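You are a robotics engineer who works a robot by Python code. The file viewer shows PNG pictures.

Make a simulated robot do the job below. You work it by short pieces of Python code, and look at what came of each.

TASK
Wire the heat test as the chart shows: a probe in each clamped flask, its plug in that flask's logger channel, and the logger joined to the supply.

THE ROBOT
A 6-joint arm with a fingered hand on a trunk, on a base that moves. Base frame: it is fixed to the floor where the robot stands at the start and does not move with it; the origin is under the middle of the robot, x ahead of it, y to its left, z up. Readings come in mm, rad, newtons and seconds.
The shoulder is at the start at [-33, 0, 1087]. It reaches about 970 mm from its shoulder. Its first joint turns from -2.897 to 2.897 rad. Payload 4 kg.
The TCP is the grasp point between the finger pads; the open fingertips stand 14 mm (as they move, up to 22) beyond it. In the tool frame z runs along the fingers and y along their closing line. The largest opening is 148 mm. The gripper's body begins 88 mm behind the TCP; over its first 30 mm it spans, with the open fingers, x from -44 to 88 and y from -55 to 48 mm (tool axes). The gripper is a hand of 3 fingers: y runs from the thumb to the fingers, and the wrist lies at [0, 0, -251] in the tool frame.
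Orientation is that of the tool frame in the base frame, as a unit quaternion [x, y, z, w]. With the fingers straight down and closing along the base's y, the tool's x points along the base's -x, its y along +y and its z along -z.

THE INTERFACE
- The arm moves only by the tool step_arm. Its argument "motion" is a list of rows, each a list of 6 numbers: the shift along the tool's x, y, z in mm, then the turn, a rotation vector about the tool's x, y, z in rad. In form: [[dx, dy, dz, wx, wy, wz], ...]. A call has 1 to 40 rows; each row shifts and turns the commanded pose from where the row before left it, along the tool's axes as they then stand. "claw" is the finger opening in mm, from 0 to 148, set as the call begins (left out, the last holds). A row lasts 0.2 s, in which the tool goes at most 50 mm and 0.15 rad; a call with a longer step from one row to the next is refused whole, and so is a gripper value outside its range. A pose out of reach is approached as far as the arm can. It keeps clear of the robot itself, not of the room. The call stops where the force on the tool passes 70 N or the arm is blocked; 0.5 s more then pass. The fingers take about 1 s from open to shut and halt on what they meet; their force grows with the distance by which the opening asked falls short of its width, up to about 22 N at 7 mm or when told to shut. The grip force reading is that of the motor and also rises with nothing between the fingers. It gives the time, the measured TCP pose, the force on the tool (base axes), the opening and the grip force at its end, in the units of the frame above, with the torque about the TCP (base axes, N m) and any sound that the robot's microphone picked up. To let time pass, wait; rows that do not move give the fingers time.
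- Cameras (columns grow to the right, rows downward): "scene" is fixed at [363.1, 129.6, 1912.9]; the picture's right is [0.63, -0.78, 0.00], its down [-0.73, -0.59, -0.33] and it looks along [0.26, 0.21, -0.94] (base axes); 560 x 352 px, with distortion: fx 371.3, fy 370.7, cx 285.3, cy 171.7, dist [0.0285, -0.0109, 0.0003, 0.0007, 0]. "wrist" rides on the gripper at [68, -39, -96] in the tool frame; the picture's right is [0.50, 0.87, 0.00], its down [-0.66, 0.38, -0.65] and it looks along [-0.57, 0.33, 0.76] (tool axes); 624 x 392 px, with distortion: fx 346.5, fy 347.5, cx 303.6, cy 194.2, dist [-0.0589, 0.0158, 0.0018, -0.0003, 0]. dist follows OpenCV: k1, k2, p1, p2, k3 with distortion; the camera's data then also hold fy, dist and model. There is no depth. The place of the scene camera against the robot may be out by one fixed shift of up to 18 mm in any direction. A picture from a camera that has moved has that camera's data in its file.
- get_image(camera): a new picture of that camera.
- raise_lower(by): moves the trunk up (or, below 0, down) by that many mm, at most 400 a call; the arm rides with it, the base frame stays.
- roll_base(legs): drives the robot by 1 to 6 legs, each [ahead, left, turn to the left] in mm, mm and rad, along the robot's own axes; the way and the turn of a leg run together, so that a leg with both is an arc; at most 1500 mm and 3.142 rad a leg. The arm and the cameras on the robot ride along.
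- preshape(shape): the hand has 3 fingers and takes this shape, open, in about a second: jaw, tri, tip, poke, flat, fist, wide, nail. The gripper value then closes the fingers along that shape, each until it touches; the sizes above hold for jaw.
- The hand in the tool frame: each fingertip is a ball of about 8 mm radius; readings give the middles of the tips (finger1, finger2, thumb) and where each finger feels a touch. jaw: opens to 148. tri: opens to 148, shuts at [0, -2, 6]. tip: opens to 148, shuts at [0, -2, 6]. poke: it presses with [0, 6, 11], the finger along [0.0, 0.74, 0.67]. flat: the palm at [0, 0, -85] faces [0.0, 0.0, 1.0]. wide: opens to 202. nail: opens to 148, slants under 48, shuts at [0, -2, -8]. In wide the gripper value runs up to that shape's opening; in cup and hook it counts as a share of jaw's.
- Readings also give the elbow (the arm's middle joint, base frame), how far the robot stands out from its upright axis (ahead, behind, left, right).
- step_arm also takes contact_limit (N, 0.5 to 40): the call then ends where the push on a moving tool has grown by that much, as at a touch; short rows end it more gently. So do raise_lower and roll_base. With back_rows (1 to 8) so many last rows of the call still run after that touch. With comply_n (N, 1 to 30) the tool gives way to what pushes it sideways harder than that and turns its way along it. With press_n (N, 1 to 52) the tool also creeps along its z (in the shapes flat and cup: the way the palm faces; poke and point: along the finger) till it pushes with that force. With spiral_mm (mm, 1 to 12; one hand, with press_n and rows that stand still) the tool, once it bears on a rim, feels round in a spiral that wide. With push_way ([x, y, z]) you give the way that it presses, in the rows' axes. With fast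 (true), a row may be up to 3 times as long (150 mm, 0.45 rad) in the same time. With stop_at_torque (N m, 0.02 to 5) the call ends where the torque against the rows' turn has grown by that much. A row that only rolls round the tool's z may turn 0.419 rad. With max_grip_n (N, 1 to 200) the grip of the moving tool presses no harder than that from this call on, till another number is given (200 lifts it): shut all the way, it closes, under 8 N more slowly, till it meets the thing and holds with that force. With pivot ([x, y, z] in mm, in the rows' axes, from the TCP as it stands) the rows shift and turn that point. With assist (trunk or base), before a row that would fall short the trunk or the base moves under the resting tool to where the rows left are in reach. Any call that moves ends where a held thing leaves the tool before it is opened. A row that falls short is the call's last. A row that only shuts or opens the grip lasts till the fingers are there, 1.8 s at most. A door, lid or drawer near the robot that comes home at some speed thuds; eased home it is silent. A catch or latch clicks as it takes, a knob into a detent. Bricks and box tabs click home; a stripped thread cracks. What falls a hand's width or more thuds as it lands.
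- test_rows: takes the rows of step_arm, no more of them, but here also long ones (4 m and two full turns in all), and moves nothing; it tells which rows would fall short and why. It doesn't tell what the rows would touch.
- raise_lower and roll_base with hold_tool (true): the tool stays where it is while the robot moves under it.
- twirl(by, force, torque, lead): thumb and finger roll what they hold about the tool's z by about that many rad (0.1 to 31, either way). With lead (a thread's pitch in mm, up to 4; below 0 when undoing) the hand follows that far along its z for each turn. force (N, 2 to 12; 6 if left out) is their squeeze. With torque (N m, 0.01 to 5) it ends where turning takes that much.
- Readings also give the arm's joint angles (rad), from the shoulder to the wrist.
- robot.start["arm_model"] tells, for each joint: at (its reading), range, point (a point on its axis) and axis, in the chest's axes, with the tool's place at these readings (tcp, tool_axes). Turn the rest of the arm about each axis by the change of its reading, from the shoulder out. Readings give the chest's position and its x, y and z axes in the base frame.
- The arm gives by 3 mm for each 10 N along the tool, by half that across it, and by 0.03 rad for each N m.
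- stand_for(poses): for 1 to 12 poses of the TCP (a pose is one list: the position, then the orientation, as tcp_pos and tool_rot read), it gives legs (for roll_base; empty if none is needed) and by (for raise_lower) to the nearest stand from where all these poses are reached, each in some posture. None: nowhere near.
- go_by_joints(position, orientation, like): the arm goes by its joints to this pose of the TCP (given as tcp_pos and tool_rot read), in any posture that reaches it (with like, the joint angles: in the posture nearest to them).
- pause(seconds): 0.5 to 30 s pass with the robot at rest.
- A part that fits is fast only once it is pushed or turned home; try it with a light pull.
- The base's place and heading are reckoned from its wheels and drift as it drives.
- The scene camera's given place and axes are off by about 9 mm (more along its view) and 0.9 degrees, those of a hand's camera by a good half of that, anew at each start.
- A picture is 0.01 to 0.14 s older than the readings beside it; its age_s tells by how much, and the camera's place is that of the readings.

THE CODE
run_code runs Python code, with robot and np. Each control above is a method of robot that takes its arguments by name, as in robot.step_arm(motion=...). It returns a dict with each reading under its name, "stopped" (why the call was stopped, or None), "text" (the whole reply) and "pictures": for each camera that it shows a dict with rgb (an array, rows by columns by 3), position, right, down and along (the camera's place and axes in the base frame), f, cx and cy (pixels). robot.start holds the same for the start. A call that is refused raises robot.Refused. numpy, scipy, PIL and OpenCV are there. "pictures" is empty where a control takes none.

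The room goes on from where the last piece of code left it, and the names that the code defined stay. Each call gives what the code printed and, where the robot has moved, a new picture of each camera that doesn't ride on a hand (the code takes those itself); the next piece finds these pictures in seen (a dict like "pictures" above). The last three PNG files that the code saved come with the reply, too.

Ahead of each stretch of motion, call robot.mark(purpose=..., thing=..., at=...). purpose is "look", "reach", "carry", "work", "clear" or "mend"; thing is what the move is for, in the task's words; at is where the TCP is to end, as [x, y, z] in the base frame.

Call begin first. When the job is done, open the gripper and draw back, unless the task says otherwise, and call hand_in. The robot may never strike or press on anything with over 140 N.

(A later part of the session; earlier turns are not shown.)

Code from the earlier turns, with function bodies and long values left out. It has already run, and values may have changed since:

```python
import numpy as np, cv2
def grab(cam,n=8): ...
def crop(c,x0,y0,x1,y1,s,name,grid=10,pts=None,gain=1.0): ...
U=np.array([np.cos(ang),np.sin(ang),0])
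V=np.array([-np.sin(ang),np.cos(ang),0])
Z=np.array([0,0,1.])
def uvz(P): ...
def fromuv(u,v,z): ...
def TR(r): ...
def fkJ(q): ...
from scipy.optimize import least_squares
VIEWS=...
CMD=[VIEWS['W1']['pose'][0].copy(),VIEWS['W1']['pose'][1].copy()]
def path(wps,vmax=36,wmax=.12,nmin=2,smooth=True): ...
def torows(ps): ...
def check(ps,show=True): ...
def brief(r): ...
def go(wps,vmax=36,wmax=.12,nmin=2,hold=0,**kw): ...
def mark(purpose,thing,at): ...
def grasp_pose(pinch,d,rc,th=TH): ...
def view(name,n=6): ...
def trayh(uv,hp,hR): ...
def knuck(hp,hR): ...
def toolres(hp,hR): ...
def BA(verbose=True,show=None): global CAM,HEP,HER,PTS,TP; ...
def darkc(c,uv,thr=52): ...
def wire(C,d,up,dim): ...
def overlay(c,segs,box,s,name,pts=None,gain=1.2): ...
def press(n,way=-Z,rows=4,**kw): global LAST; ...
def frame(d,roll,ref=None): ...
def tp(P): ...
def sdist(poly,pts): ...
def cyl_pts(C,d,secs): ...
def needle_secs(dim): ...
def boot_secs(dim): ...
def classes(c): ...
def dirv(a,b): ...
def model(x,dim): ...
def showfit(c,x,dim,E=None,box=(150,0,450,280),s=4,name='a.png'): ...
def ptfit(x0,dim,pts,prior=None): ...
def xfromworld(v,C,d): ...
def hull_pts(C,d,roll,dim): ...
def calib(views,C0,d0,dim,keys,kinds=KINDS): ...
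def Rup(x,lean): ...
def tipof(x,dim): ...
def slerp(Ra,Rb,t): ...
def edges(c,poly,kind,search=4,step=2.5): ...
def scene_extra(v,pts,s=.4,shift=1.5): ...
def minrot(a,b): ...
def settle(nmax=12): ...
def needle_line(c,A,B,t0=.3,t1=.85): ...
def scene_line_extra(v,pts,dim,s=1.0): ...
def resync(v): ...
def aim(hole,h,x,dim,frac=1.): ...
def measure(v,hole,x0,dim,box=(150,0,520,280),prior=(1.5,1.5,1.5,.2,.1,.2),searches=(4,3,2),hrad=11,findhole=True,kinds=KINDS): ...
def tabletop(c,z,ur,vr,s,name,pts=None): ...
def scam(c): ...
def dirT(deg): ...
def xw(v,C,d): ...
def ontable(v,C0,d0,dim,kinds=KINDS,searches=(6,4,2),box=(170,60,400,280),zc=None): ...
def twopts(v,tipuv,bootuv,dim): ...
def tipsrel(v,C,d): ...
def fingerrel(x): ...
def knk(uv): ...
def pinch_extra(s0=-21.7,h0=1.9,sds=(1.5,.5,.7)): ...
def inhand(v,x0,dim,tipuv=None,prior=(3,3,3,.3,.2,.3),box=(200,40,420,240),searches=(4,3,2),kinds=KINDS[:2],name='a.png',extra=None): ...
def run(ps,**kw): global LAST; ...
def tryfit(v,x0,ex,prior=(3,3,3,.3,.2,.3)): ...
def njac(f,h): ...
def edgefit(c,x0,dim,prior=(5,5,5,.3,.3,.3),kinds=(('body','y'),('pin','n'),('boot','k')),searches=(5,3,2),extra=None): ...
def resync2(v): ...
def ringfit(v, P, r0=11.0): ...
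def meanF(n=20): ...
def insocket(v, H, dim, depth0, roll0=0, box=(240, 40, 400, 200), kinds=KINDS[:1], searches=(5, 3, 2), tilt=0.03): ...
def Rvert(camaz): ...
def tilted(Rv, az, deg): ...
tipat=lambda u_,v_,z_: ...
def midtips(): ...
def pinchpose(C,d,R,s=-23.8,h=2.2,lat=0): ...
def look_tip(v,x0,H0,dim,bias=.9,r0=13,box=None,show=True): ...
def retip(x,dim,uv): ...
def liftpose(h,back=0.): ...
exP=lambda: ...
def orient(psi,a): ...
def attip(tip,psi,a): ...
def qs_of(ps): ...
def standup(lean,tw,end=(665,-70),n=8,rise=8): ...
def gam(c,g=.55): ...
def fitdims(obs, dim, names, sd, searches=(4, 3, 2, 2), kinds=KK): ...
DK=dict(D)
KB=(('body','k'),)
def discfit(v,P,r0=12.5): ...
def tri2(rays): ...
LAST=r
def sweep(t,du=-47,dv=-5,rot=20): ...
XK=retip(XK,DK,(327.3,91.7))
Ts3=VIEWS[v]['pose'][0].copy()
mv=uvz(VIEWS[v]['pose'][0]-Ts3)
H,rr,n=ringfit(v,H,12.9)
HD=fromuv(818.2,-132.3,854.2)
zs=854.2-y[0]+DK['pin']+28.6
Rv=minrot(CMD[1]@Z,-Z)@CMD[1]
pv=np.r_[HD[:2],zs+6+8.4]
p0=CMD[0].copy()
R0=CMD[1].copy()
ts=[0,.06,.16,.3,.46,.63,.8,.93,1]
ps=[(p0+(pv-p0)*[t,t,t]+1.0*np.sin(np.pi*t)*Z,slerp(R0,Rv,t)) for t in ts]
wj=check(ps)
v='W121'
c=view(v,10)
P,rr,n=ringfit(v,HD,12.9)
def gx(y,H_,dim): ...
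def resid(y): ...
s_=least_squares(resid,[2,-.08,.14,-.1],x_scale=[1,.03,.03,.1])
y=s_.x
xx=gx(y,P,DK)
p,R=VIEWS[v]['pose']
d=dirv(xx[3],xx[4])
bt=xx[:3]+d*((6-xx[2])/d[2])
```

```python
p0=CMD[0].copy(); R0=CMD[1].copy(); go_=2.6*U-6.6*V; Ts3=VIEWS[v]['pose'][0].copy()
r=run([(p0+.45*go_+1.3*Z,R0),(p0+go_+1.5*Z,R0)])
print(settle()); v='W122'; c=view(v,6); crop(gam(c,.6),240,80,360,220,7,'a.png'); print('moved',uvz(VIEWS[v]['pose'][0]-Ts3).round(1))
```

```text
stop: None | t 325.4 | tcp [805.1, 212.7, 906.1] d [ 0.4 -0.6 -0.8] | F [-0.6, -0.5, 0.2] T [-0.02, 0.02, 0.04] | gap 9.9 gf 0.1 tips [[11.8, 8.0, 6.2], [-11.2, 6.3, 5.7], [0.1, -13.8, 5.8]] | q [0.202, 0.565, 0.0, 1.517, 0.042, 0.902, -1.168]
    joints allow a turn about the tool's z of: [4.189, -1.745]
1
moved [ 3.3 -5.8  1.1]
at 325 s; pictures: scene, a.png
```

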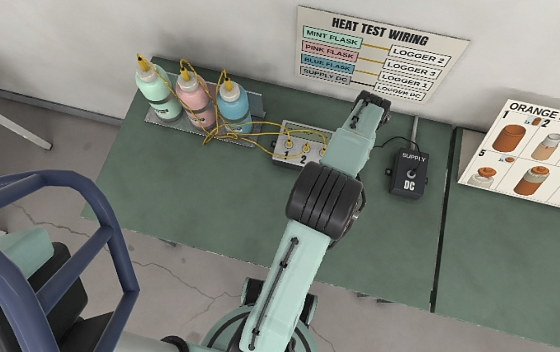

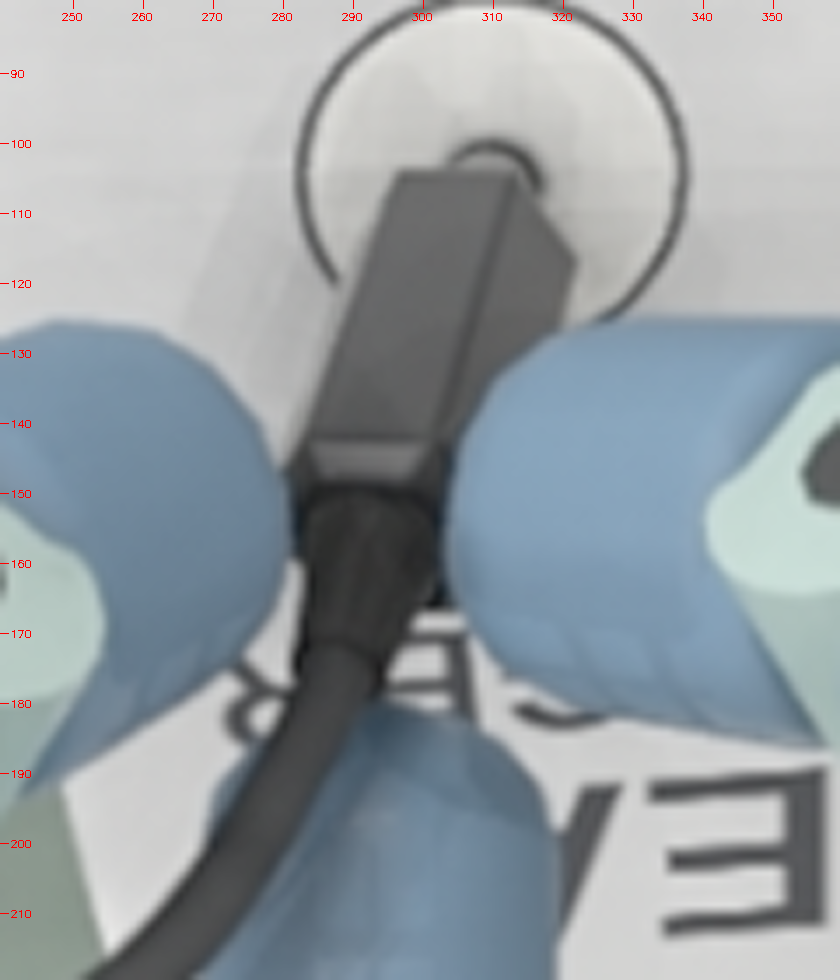

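```python
p0=CMD[0].copy(); Ts3=VIEWS[v]['pose'][0].copy(); bk=-3.8*U+8.0*V
r=run([(p0,R0)]*2,claw=0,max_grip_n=14)
r=run([(p0+t*bk-1.6*t*Z,R0) for t in (.25,.55,.82,1)])
print(settle()); v='W123'; c=view(v,10); print('moved',uvz(VIEWS[v]['pose'][0]-Ts3).round(1))
P,rr,n=ringfit(v,HD,12.9); print(uvz(P),rr,n,'tcp-hole',uvz(VIEWS[v]['pose'][0]-P).round(1))
y,xx=insocket(v,P,DK,2.5,xx[5],box=(240,80,360,210),tilt=.06,searches=(4,3,2),kinds=KB); fingerrel(xx)
```

```text
stop: None | t 326.5 | tcp [804.9, 212.4, 906.5] d [ 0.2 -0.9 -0.4] | F [-0.6, 0.7, 1.0] T [0.06, 0.06, 0.05] | gap 0.0 gf 9.9 tips [[7.1, 5.1, 6.4], [-8.5, 5.5, 7.0], [0.3, -7.8, 6.4]] | q [0.204, 0.565, 0.0, 1.517, 0.044, 0.904, -1.169]
    mean force: [-0.23, 0.12, 0.87]
    touch: [[4.0, 4.6, 14.2], [-4.7, 1.5, 7.1], [-1.2, -3.1, 6.8]]
    joints allow a turn about the tool's z of: [4.189, -1.745]
stop: None | t 327.8 | tcp [798.3, 218.6, 906.6] d [ 0.4 -0.4  1.3] | F [-0.8, 0.1, 4.0] T [-0.02, -0.01, -0.01] | gap 0.0 gf 14.0 tips [[5.7, 3.9, 6.1], [-6.7, 4.8, 7.0], [-0.5, -7.9, 5.7]] | q [0.19, 0.553, 0.0, 1.541, 0.038, 0.89, -1.152]
    touch: [[1.8, 1.7, 7.4], [-2.4, 1.4, 7.3], [0.2, -2.6, 6.7]]
    joints allow a turn about the tool's z of: [4.014, -1.745]
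1
moved [-3.4  7.5  1.3]
[ 818.74149687 -131.97942491  854.2       ] 12.89595171645022 48 tcp-hole [-0.7 -0.2 53.2]
depth 1.9 of 10.4 tilt [0.3 0.4] roll -4 off [ 0.02 -0.01] {'body': 13}
finger s,rad,ang [(-24.1, 7.2, 95), (-23.2, 7.8, -153), (-24.6, 8.1, -26)]
at 328 s; pictures: scene, a.png
```

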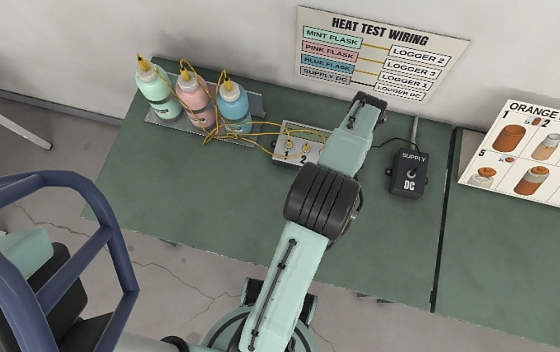

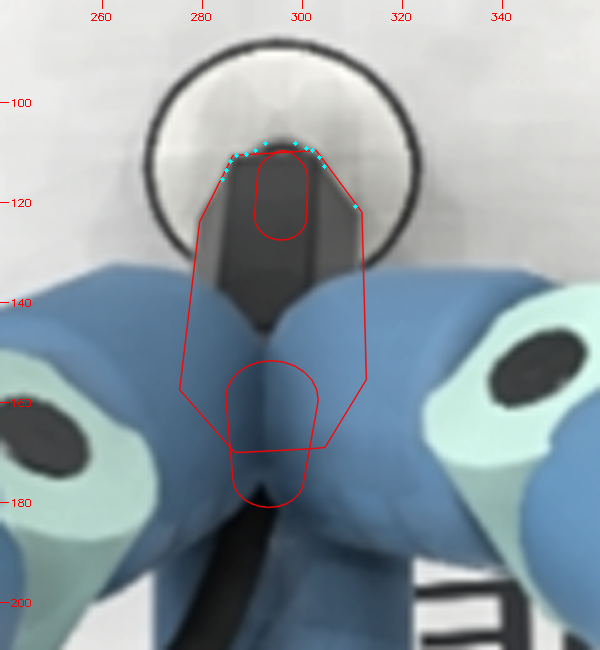

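```python
z0=r['tcp_pos'][2]
r=press(28,rows=10); print('down',z0-r['tcp_pos'][2])
print(settle()); v='W124'; c=view(v,10)
P,rr,n=ringfit(v,HD,12.9); print(uvz(P),rr,n,'tcp-hole',uvz(VIEWS[v]['pose'][0]-P).round(1))
y,xx=insocket(v,P,DK,float(np.clip(2+z0-r['tcp_pos'][2]-3,2,8)),xx[5],box=(240,80,360,210),kinds=KB); fingerrel(xx)
```

```text
stop: None | t 330.0 | tcp [797.5, 218.8, 898.1] d [-0.4 -0.2 -7.2] | F [-1.9, -0.6, 26.5] T [0.02, -0.05, 0.01] | gap 0.0 gf 13.8 tips [[7.2, 4.8, 5.8], [-6.8, 6.4, 6.1], [-0.5, -7.9, 5.7]] | q [0.19, 0.567, 0.0, 1.548, 0.042, 0.864, -1.154]
    mean force: [-0.95, 0.25, 20.83]
    touch: [[3.0, 3.6, 9.9], [-4.2, 2.7, 8.5], [-1.0, -3.1, 6.5]]
    joints allow a turn about the tool's z of: [4.014, -1.745]
    heard: snap
down 8.5
1
[ 817.74295192 -132.07473356  854.2       ] 12.770743433339875 41 tcp-hole [-0.1  0.5 43.9]
depth 8.7 of 10.4 tilt [-0.   0.7] roll -2 off [0.04 0.07] {'body': 25}
finger s,rad,ang [(-21.6, 9.5, 97), (-21.6, 9.4, -167), (-21.9, 7.3, -27)]
at 330 s; pictures: scene, a.png
```

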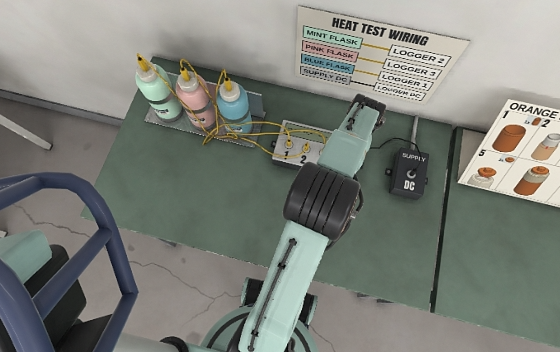

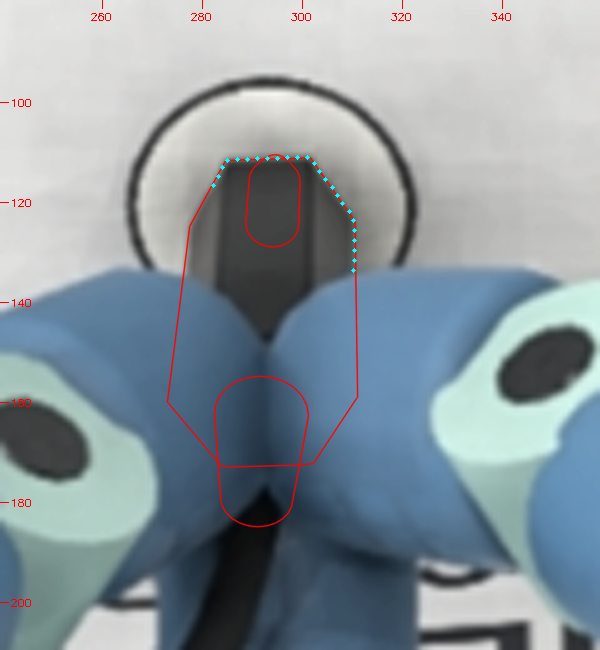

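```python
CMD[0],CMD[1]=TR(LAST); CMD[0]=CMD[0]-8*Z; p0=CMD[0].copy(); R0=CMD[1].copy()
Re=Rvert(205); pe=fromuv(600,-120,1070)
ps0=[(p0+5*Z,R0),(p0+11*Z,R0),(p0+28*Z,R0),(p0+54*Z,R0),(p0+82*Z-5*U,R0)]
sv=list(CMD); CMD[0],CMD[1]=ps0[-1]; ps1=path([(fromuv(740,-128,1030),slerp(R0,Re,.4)),(pe,Re)],vmax=38); CMD[0],CMD[1]=sv
wj=check(ps0+ps1); assert wj[2]<1 and wj[0]>.05
mark('clear',"black plug in the logger's DC socket",pe)
r=run(ps0,claw=32); r=run(ps1,claw=110)
print(settle()); v='W125'; c=view(v,10); crop(gam(c,.9),0,0,624,392,2,'w.png',grid=0)
S=grab('scene',12); crop(S,115,20,455,220,4,'s.png',grid=0)
```

```text
rows 14 margin 0.46 jump 0.09 err 0.0 min|j5| 0.86 [ 0.3  -0.16  0.    2.11  0.06  1.05 -1.81]
stop: None | t 331.5 | tcp [792.4, 217.3, 968.1] d [-0.5  0.6 -4. ] | F [0.0, 0.3, -0.9] T [0.0, 0.0, -0.01] | gap 33.3 gf 0.1 tips [[20.8, 12.1, 5.7], [-20.9, 12.9, 5.5], [-0.2, -23.7, 7.1]] | q [0.194, 0.456, 0.0, 1.517, 0.037, 1.011, -1.152]
    joints allow a turn about the tool's z of: [4.014, -1.745]
stop: None | t 333.7 | tcp [599.0, 138.5, 1068.0] d [ 3.1 -0.6 -2. ] | F [1.1, -0.5, 0.5] T [0.02, -0.03, 0.0] | gap 106.2 gf 0.0 tips [[53.9, 30.9, 5.7], [-54.2, 31.3, 6.2], [-0.1, -63.4, 6.3]] | q [0.304, -0.155, 0.0, 2.103, 0.054, 1.045, -1.817]
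    joints allow a turn about the tool's z of: [4.712, -1.047]
1
at 334 s; pictures: scene, w.png, s.png
```

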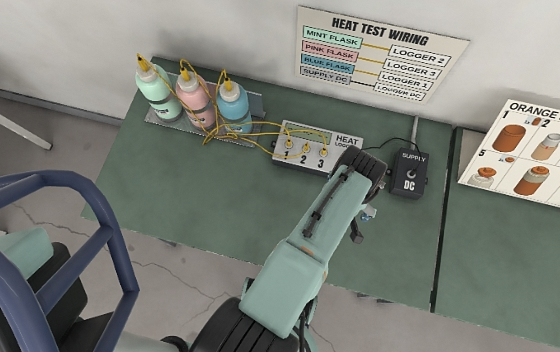

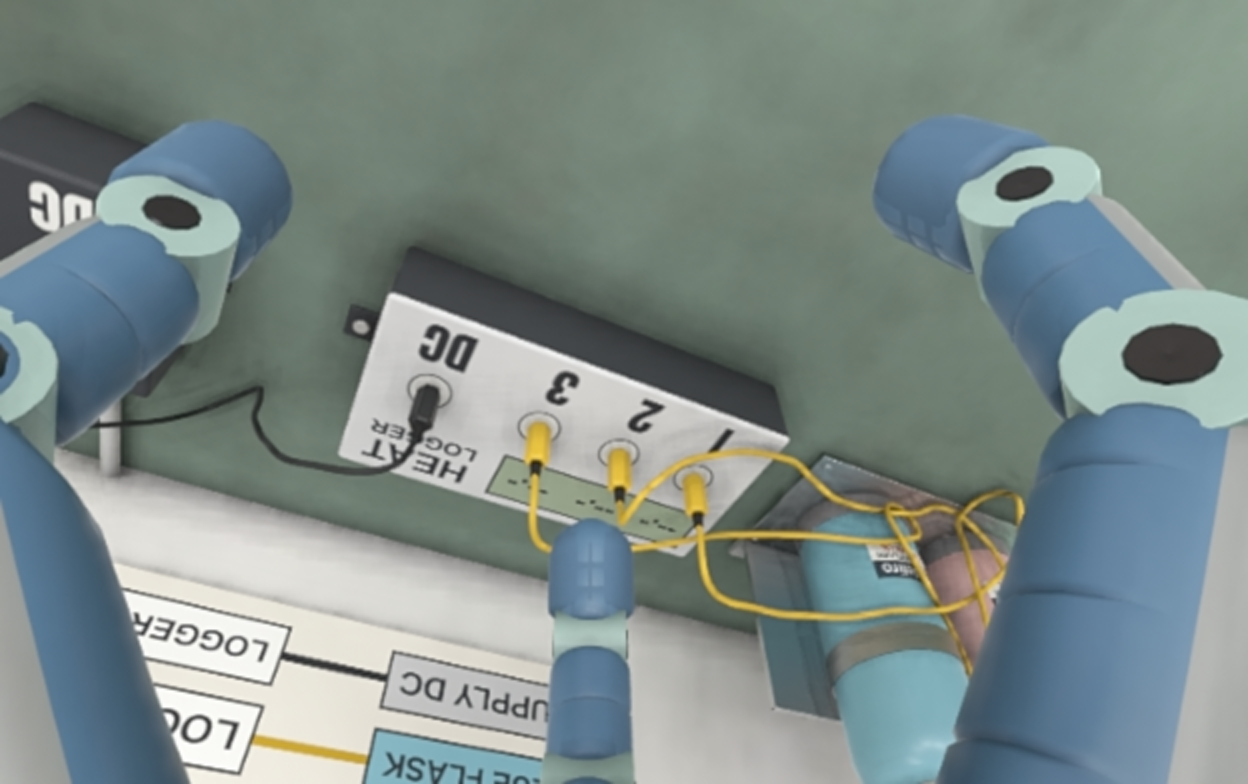

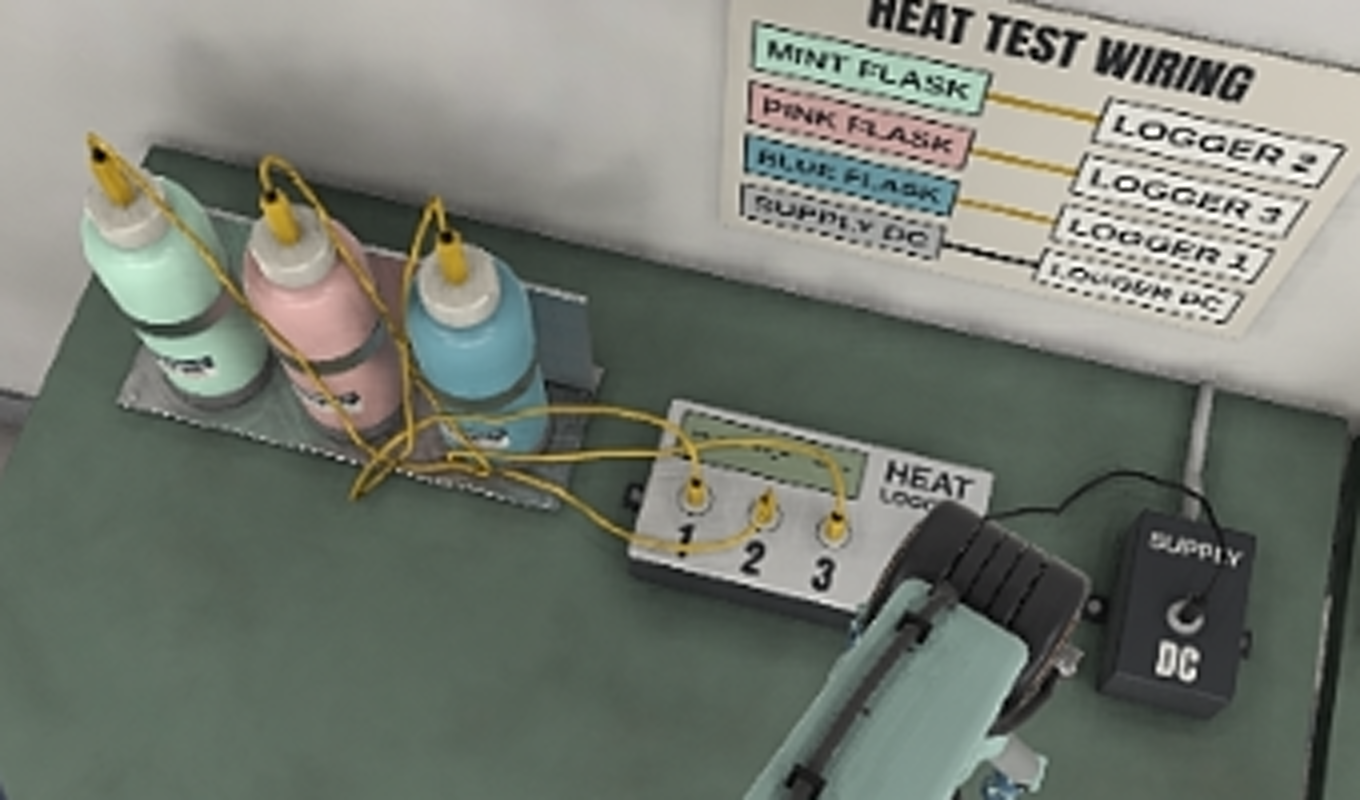

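```python
from PIL import Image
for cam in ["scene","wrist"]:
    r = robot.get_image(camera=cam)
    p = r["pictures"][cam]
    im = Image.fromarray(np.asarray(p["rgb"]).astype(np.uint8))
    im = im.resize((im.width*2, im.height*2), Image.LANCZOS)
    im.save(f"final_{cam}.png")
print(r["text"][:800])
```

```text
taken
at 334 s; pictures: final_scene.png, final_wrist.png
```

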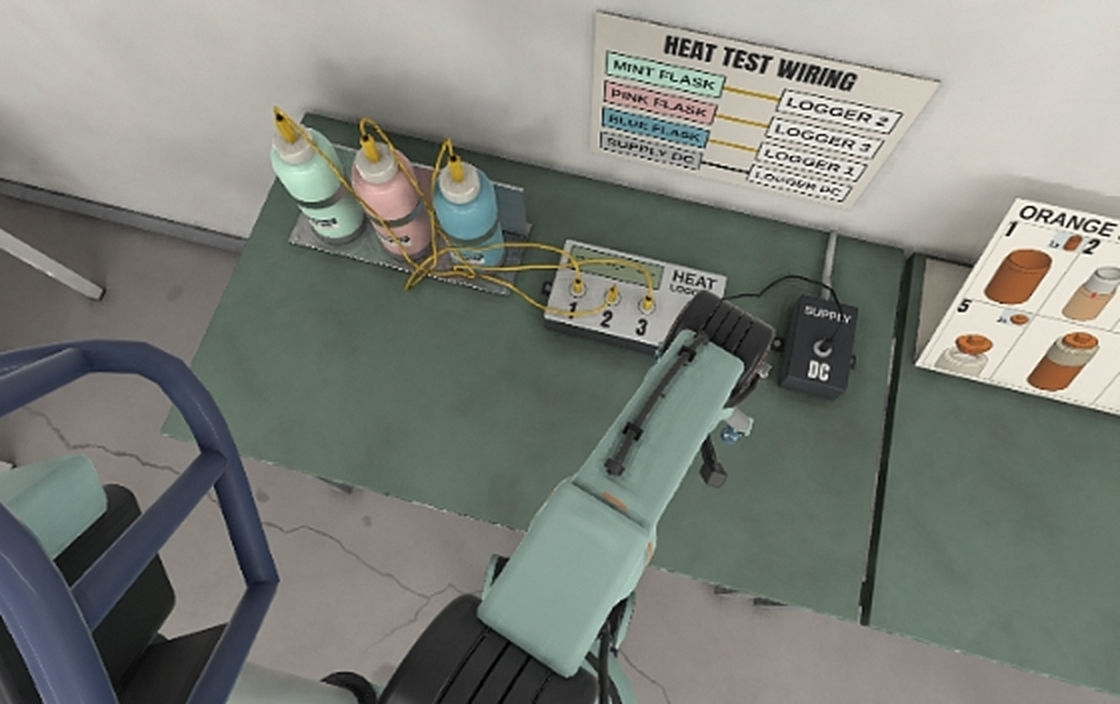

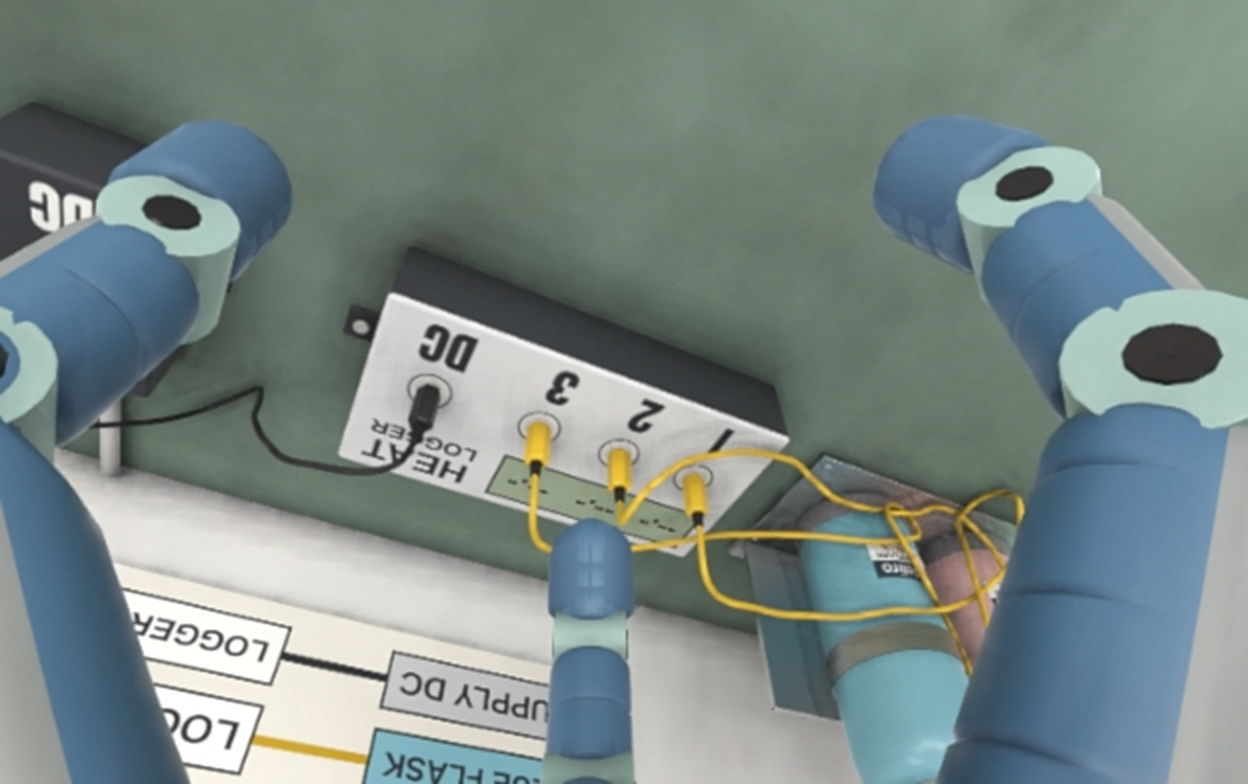

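Request:
hand_in()

```text
Handed in.
```

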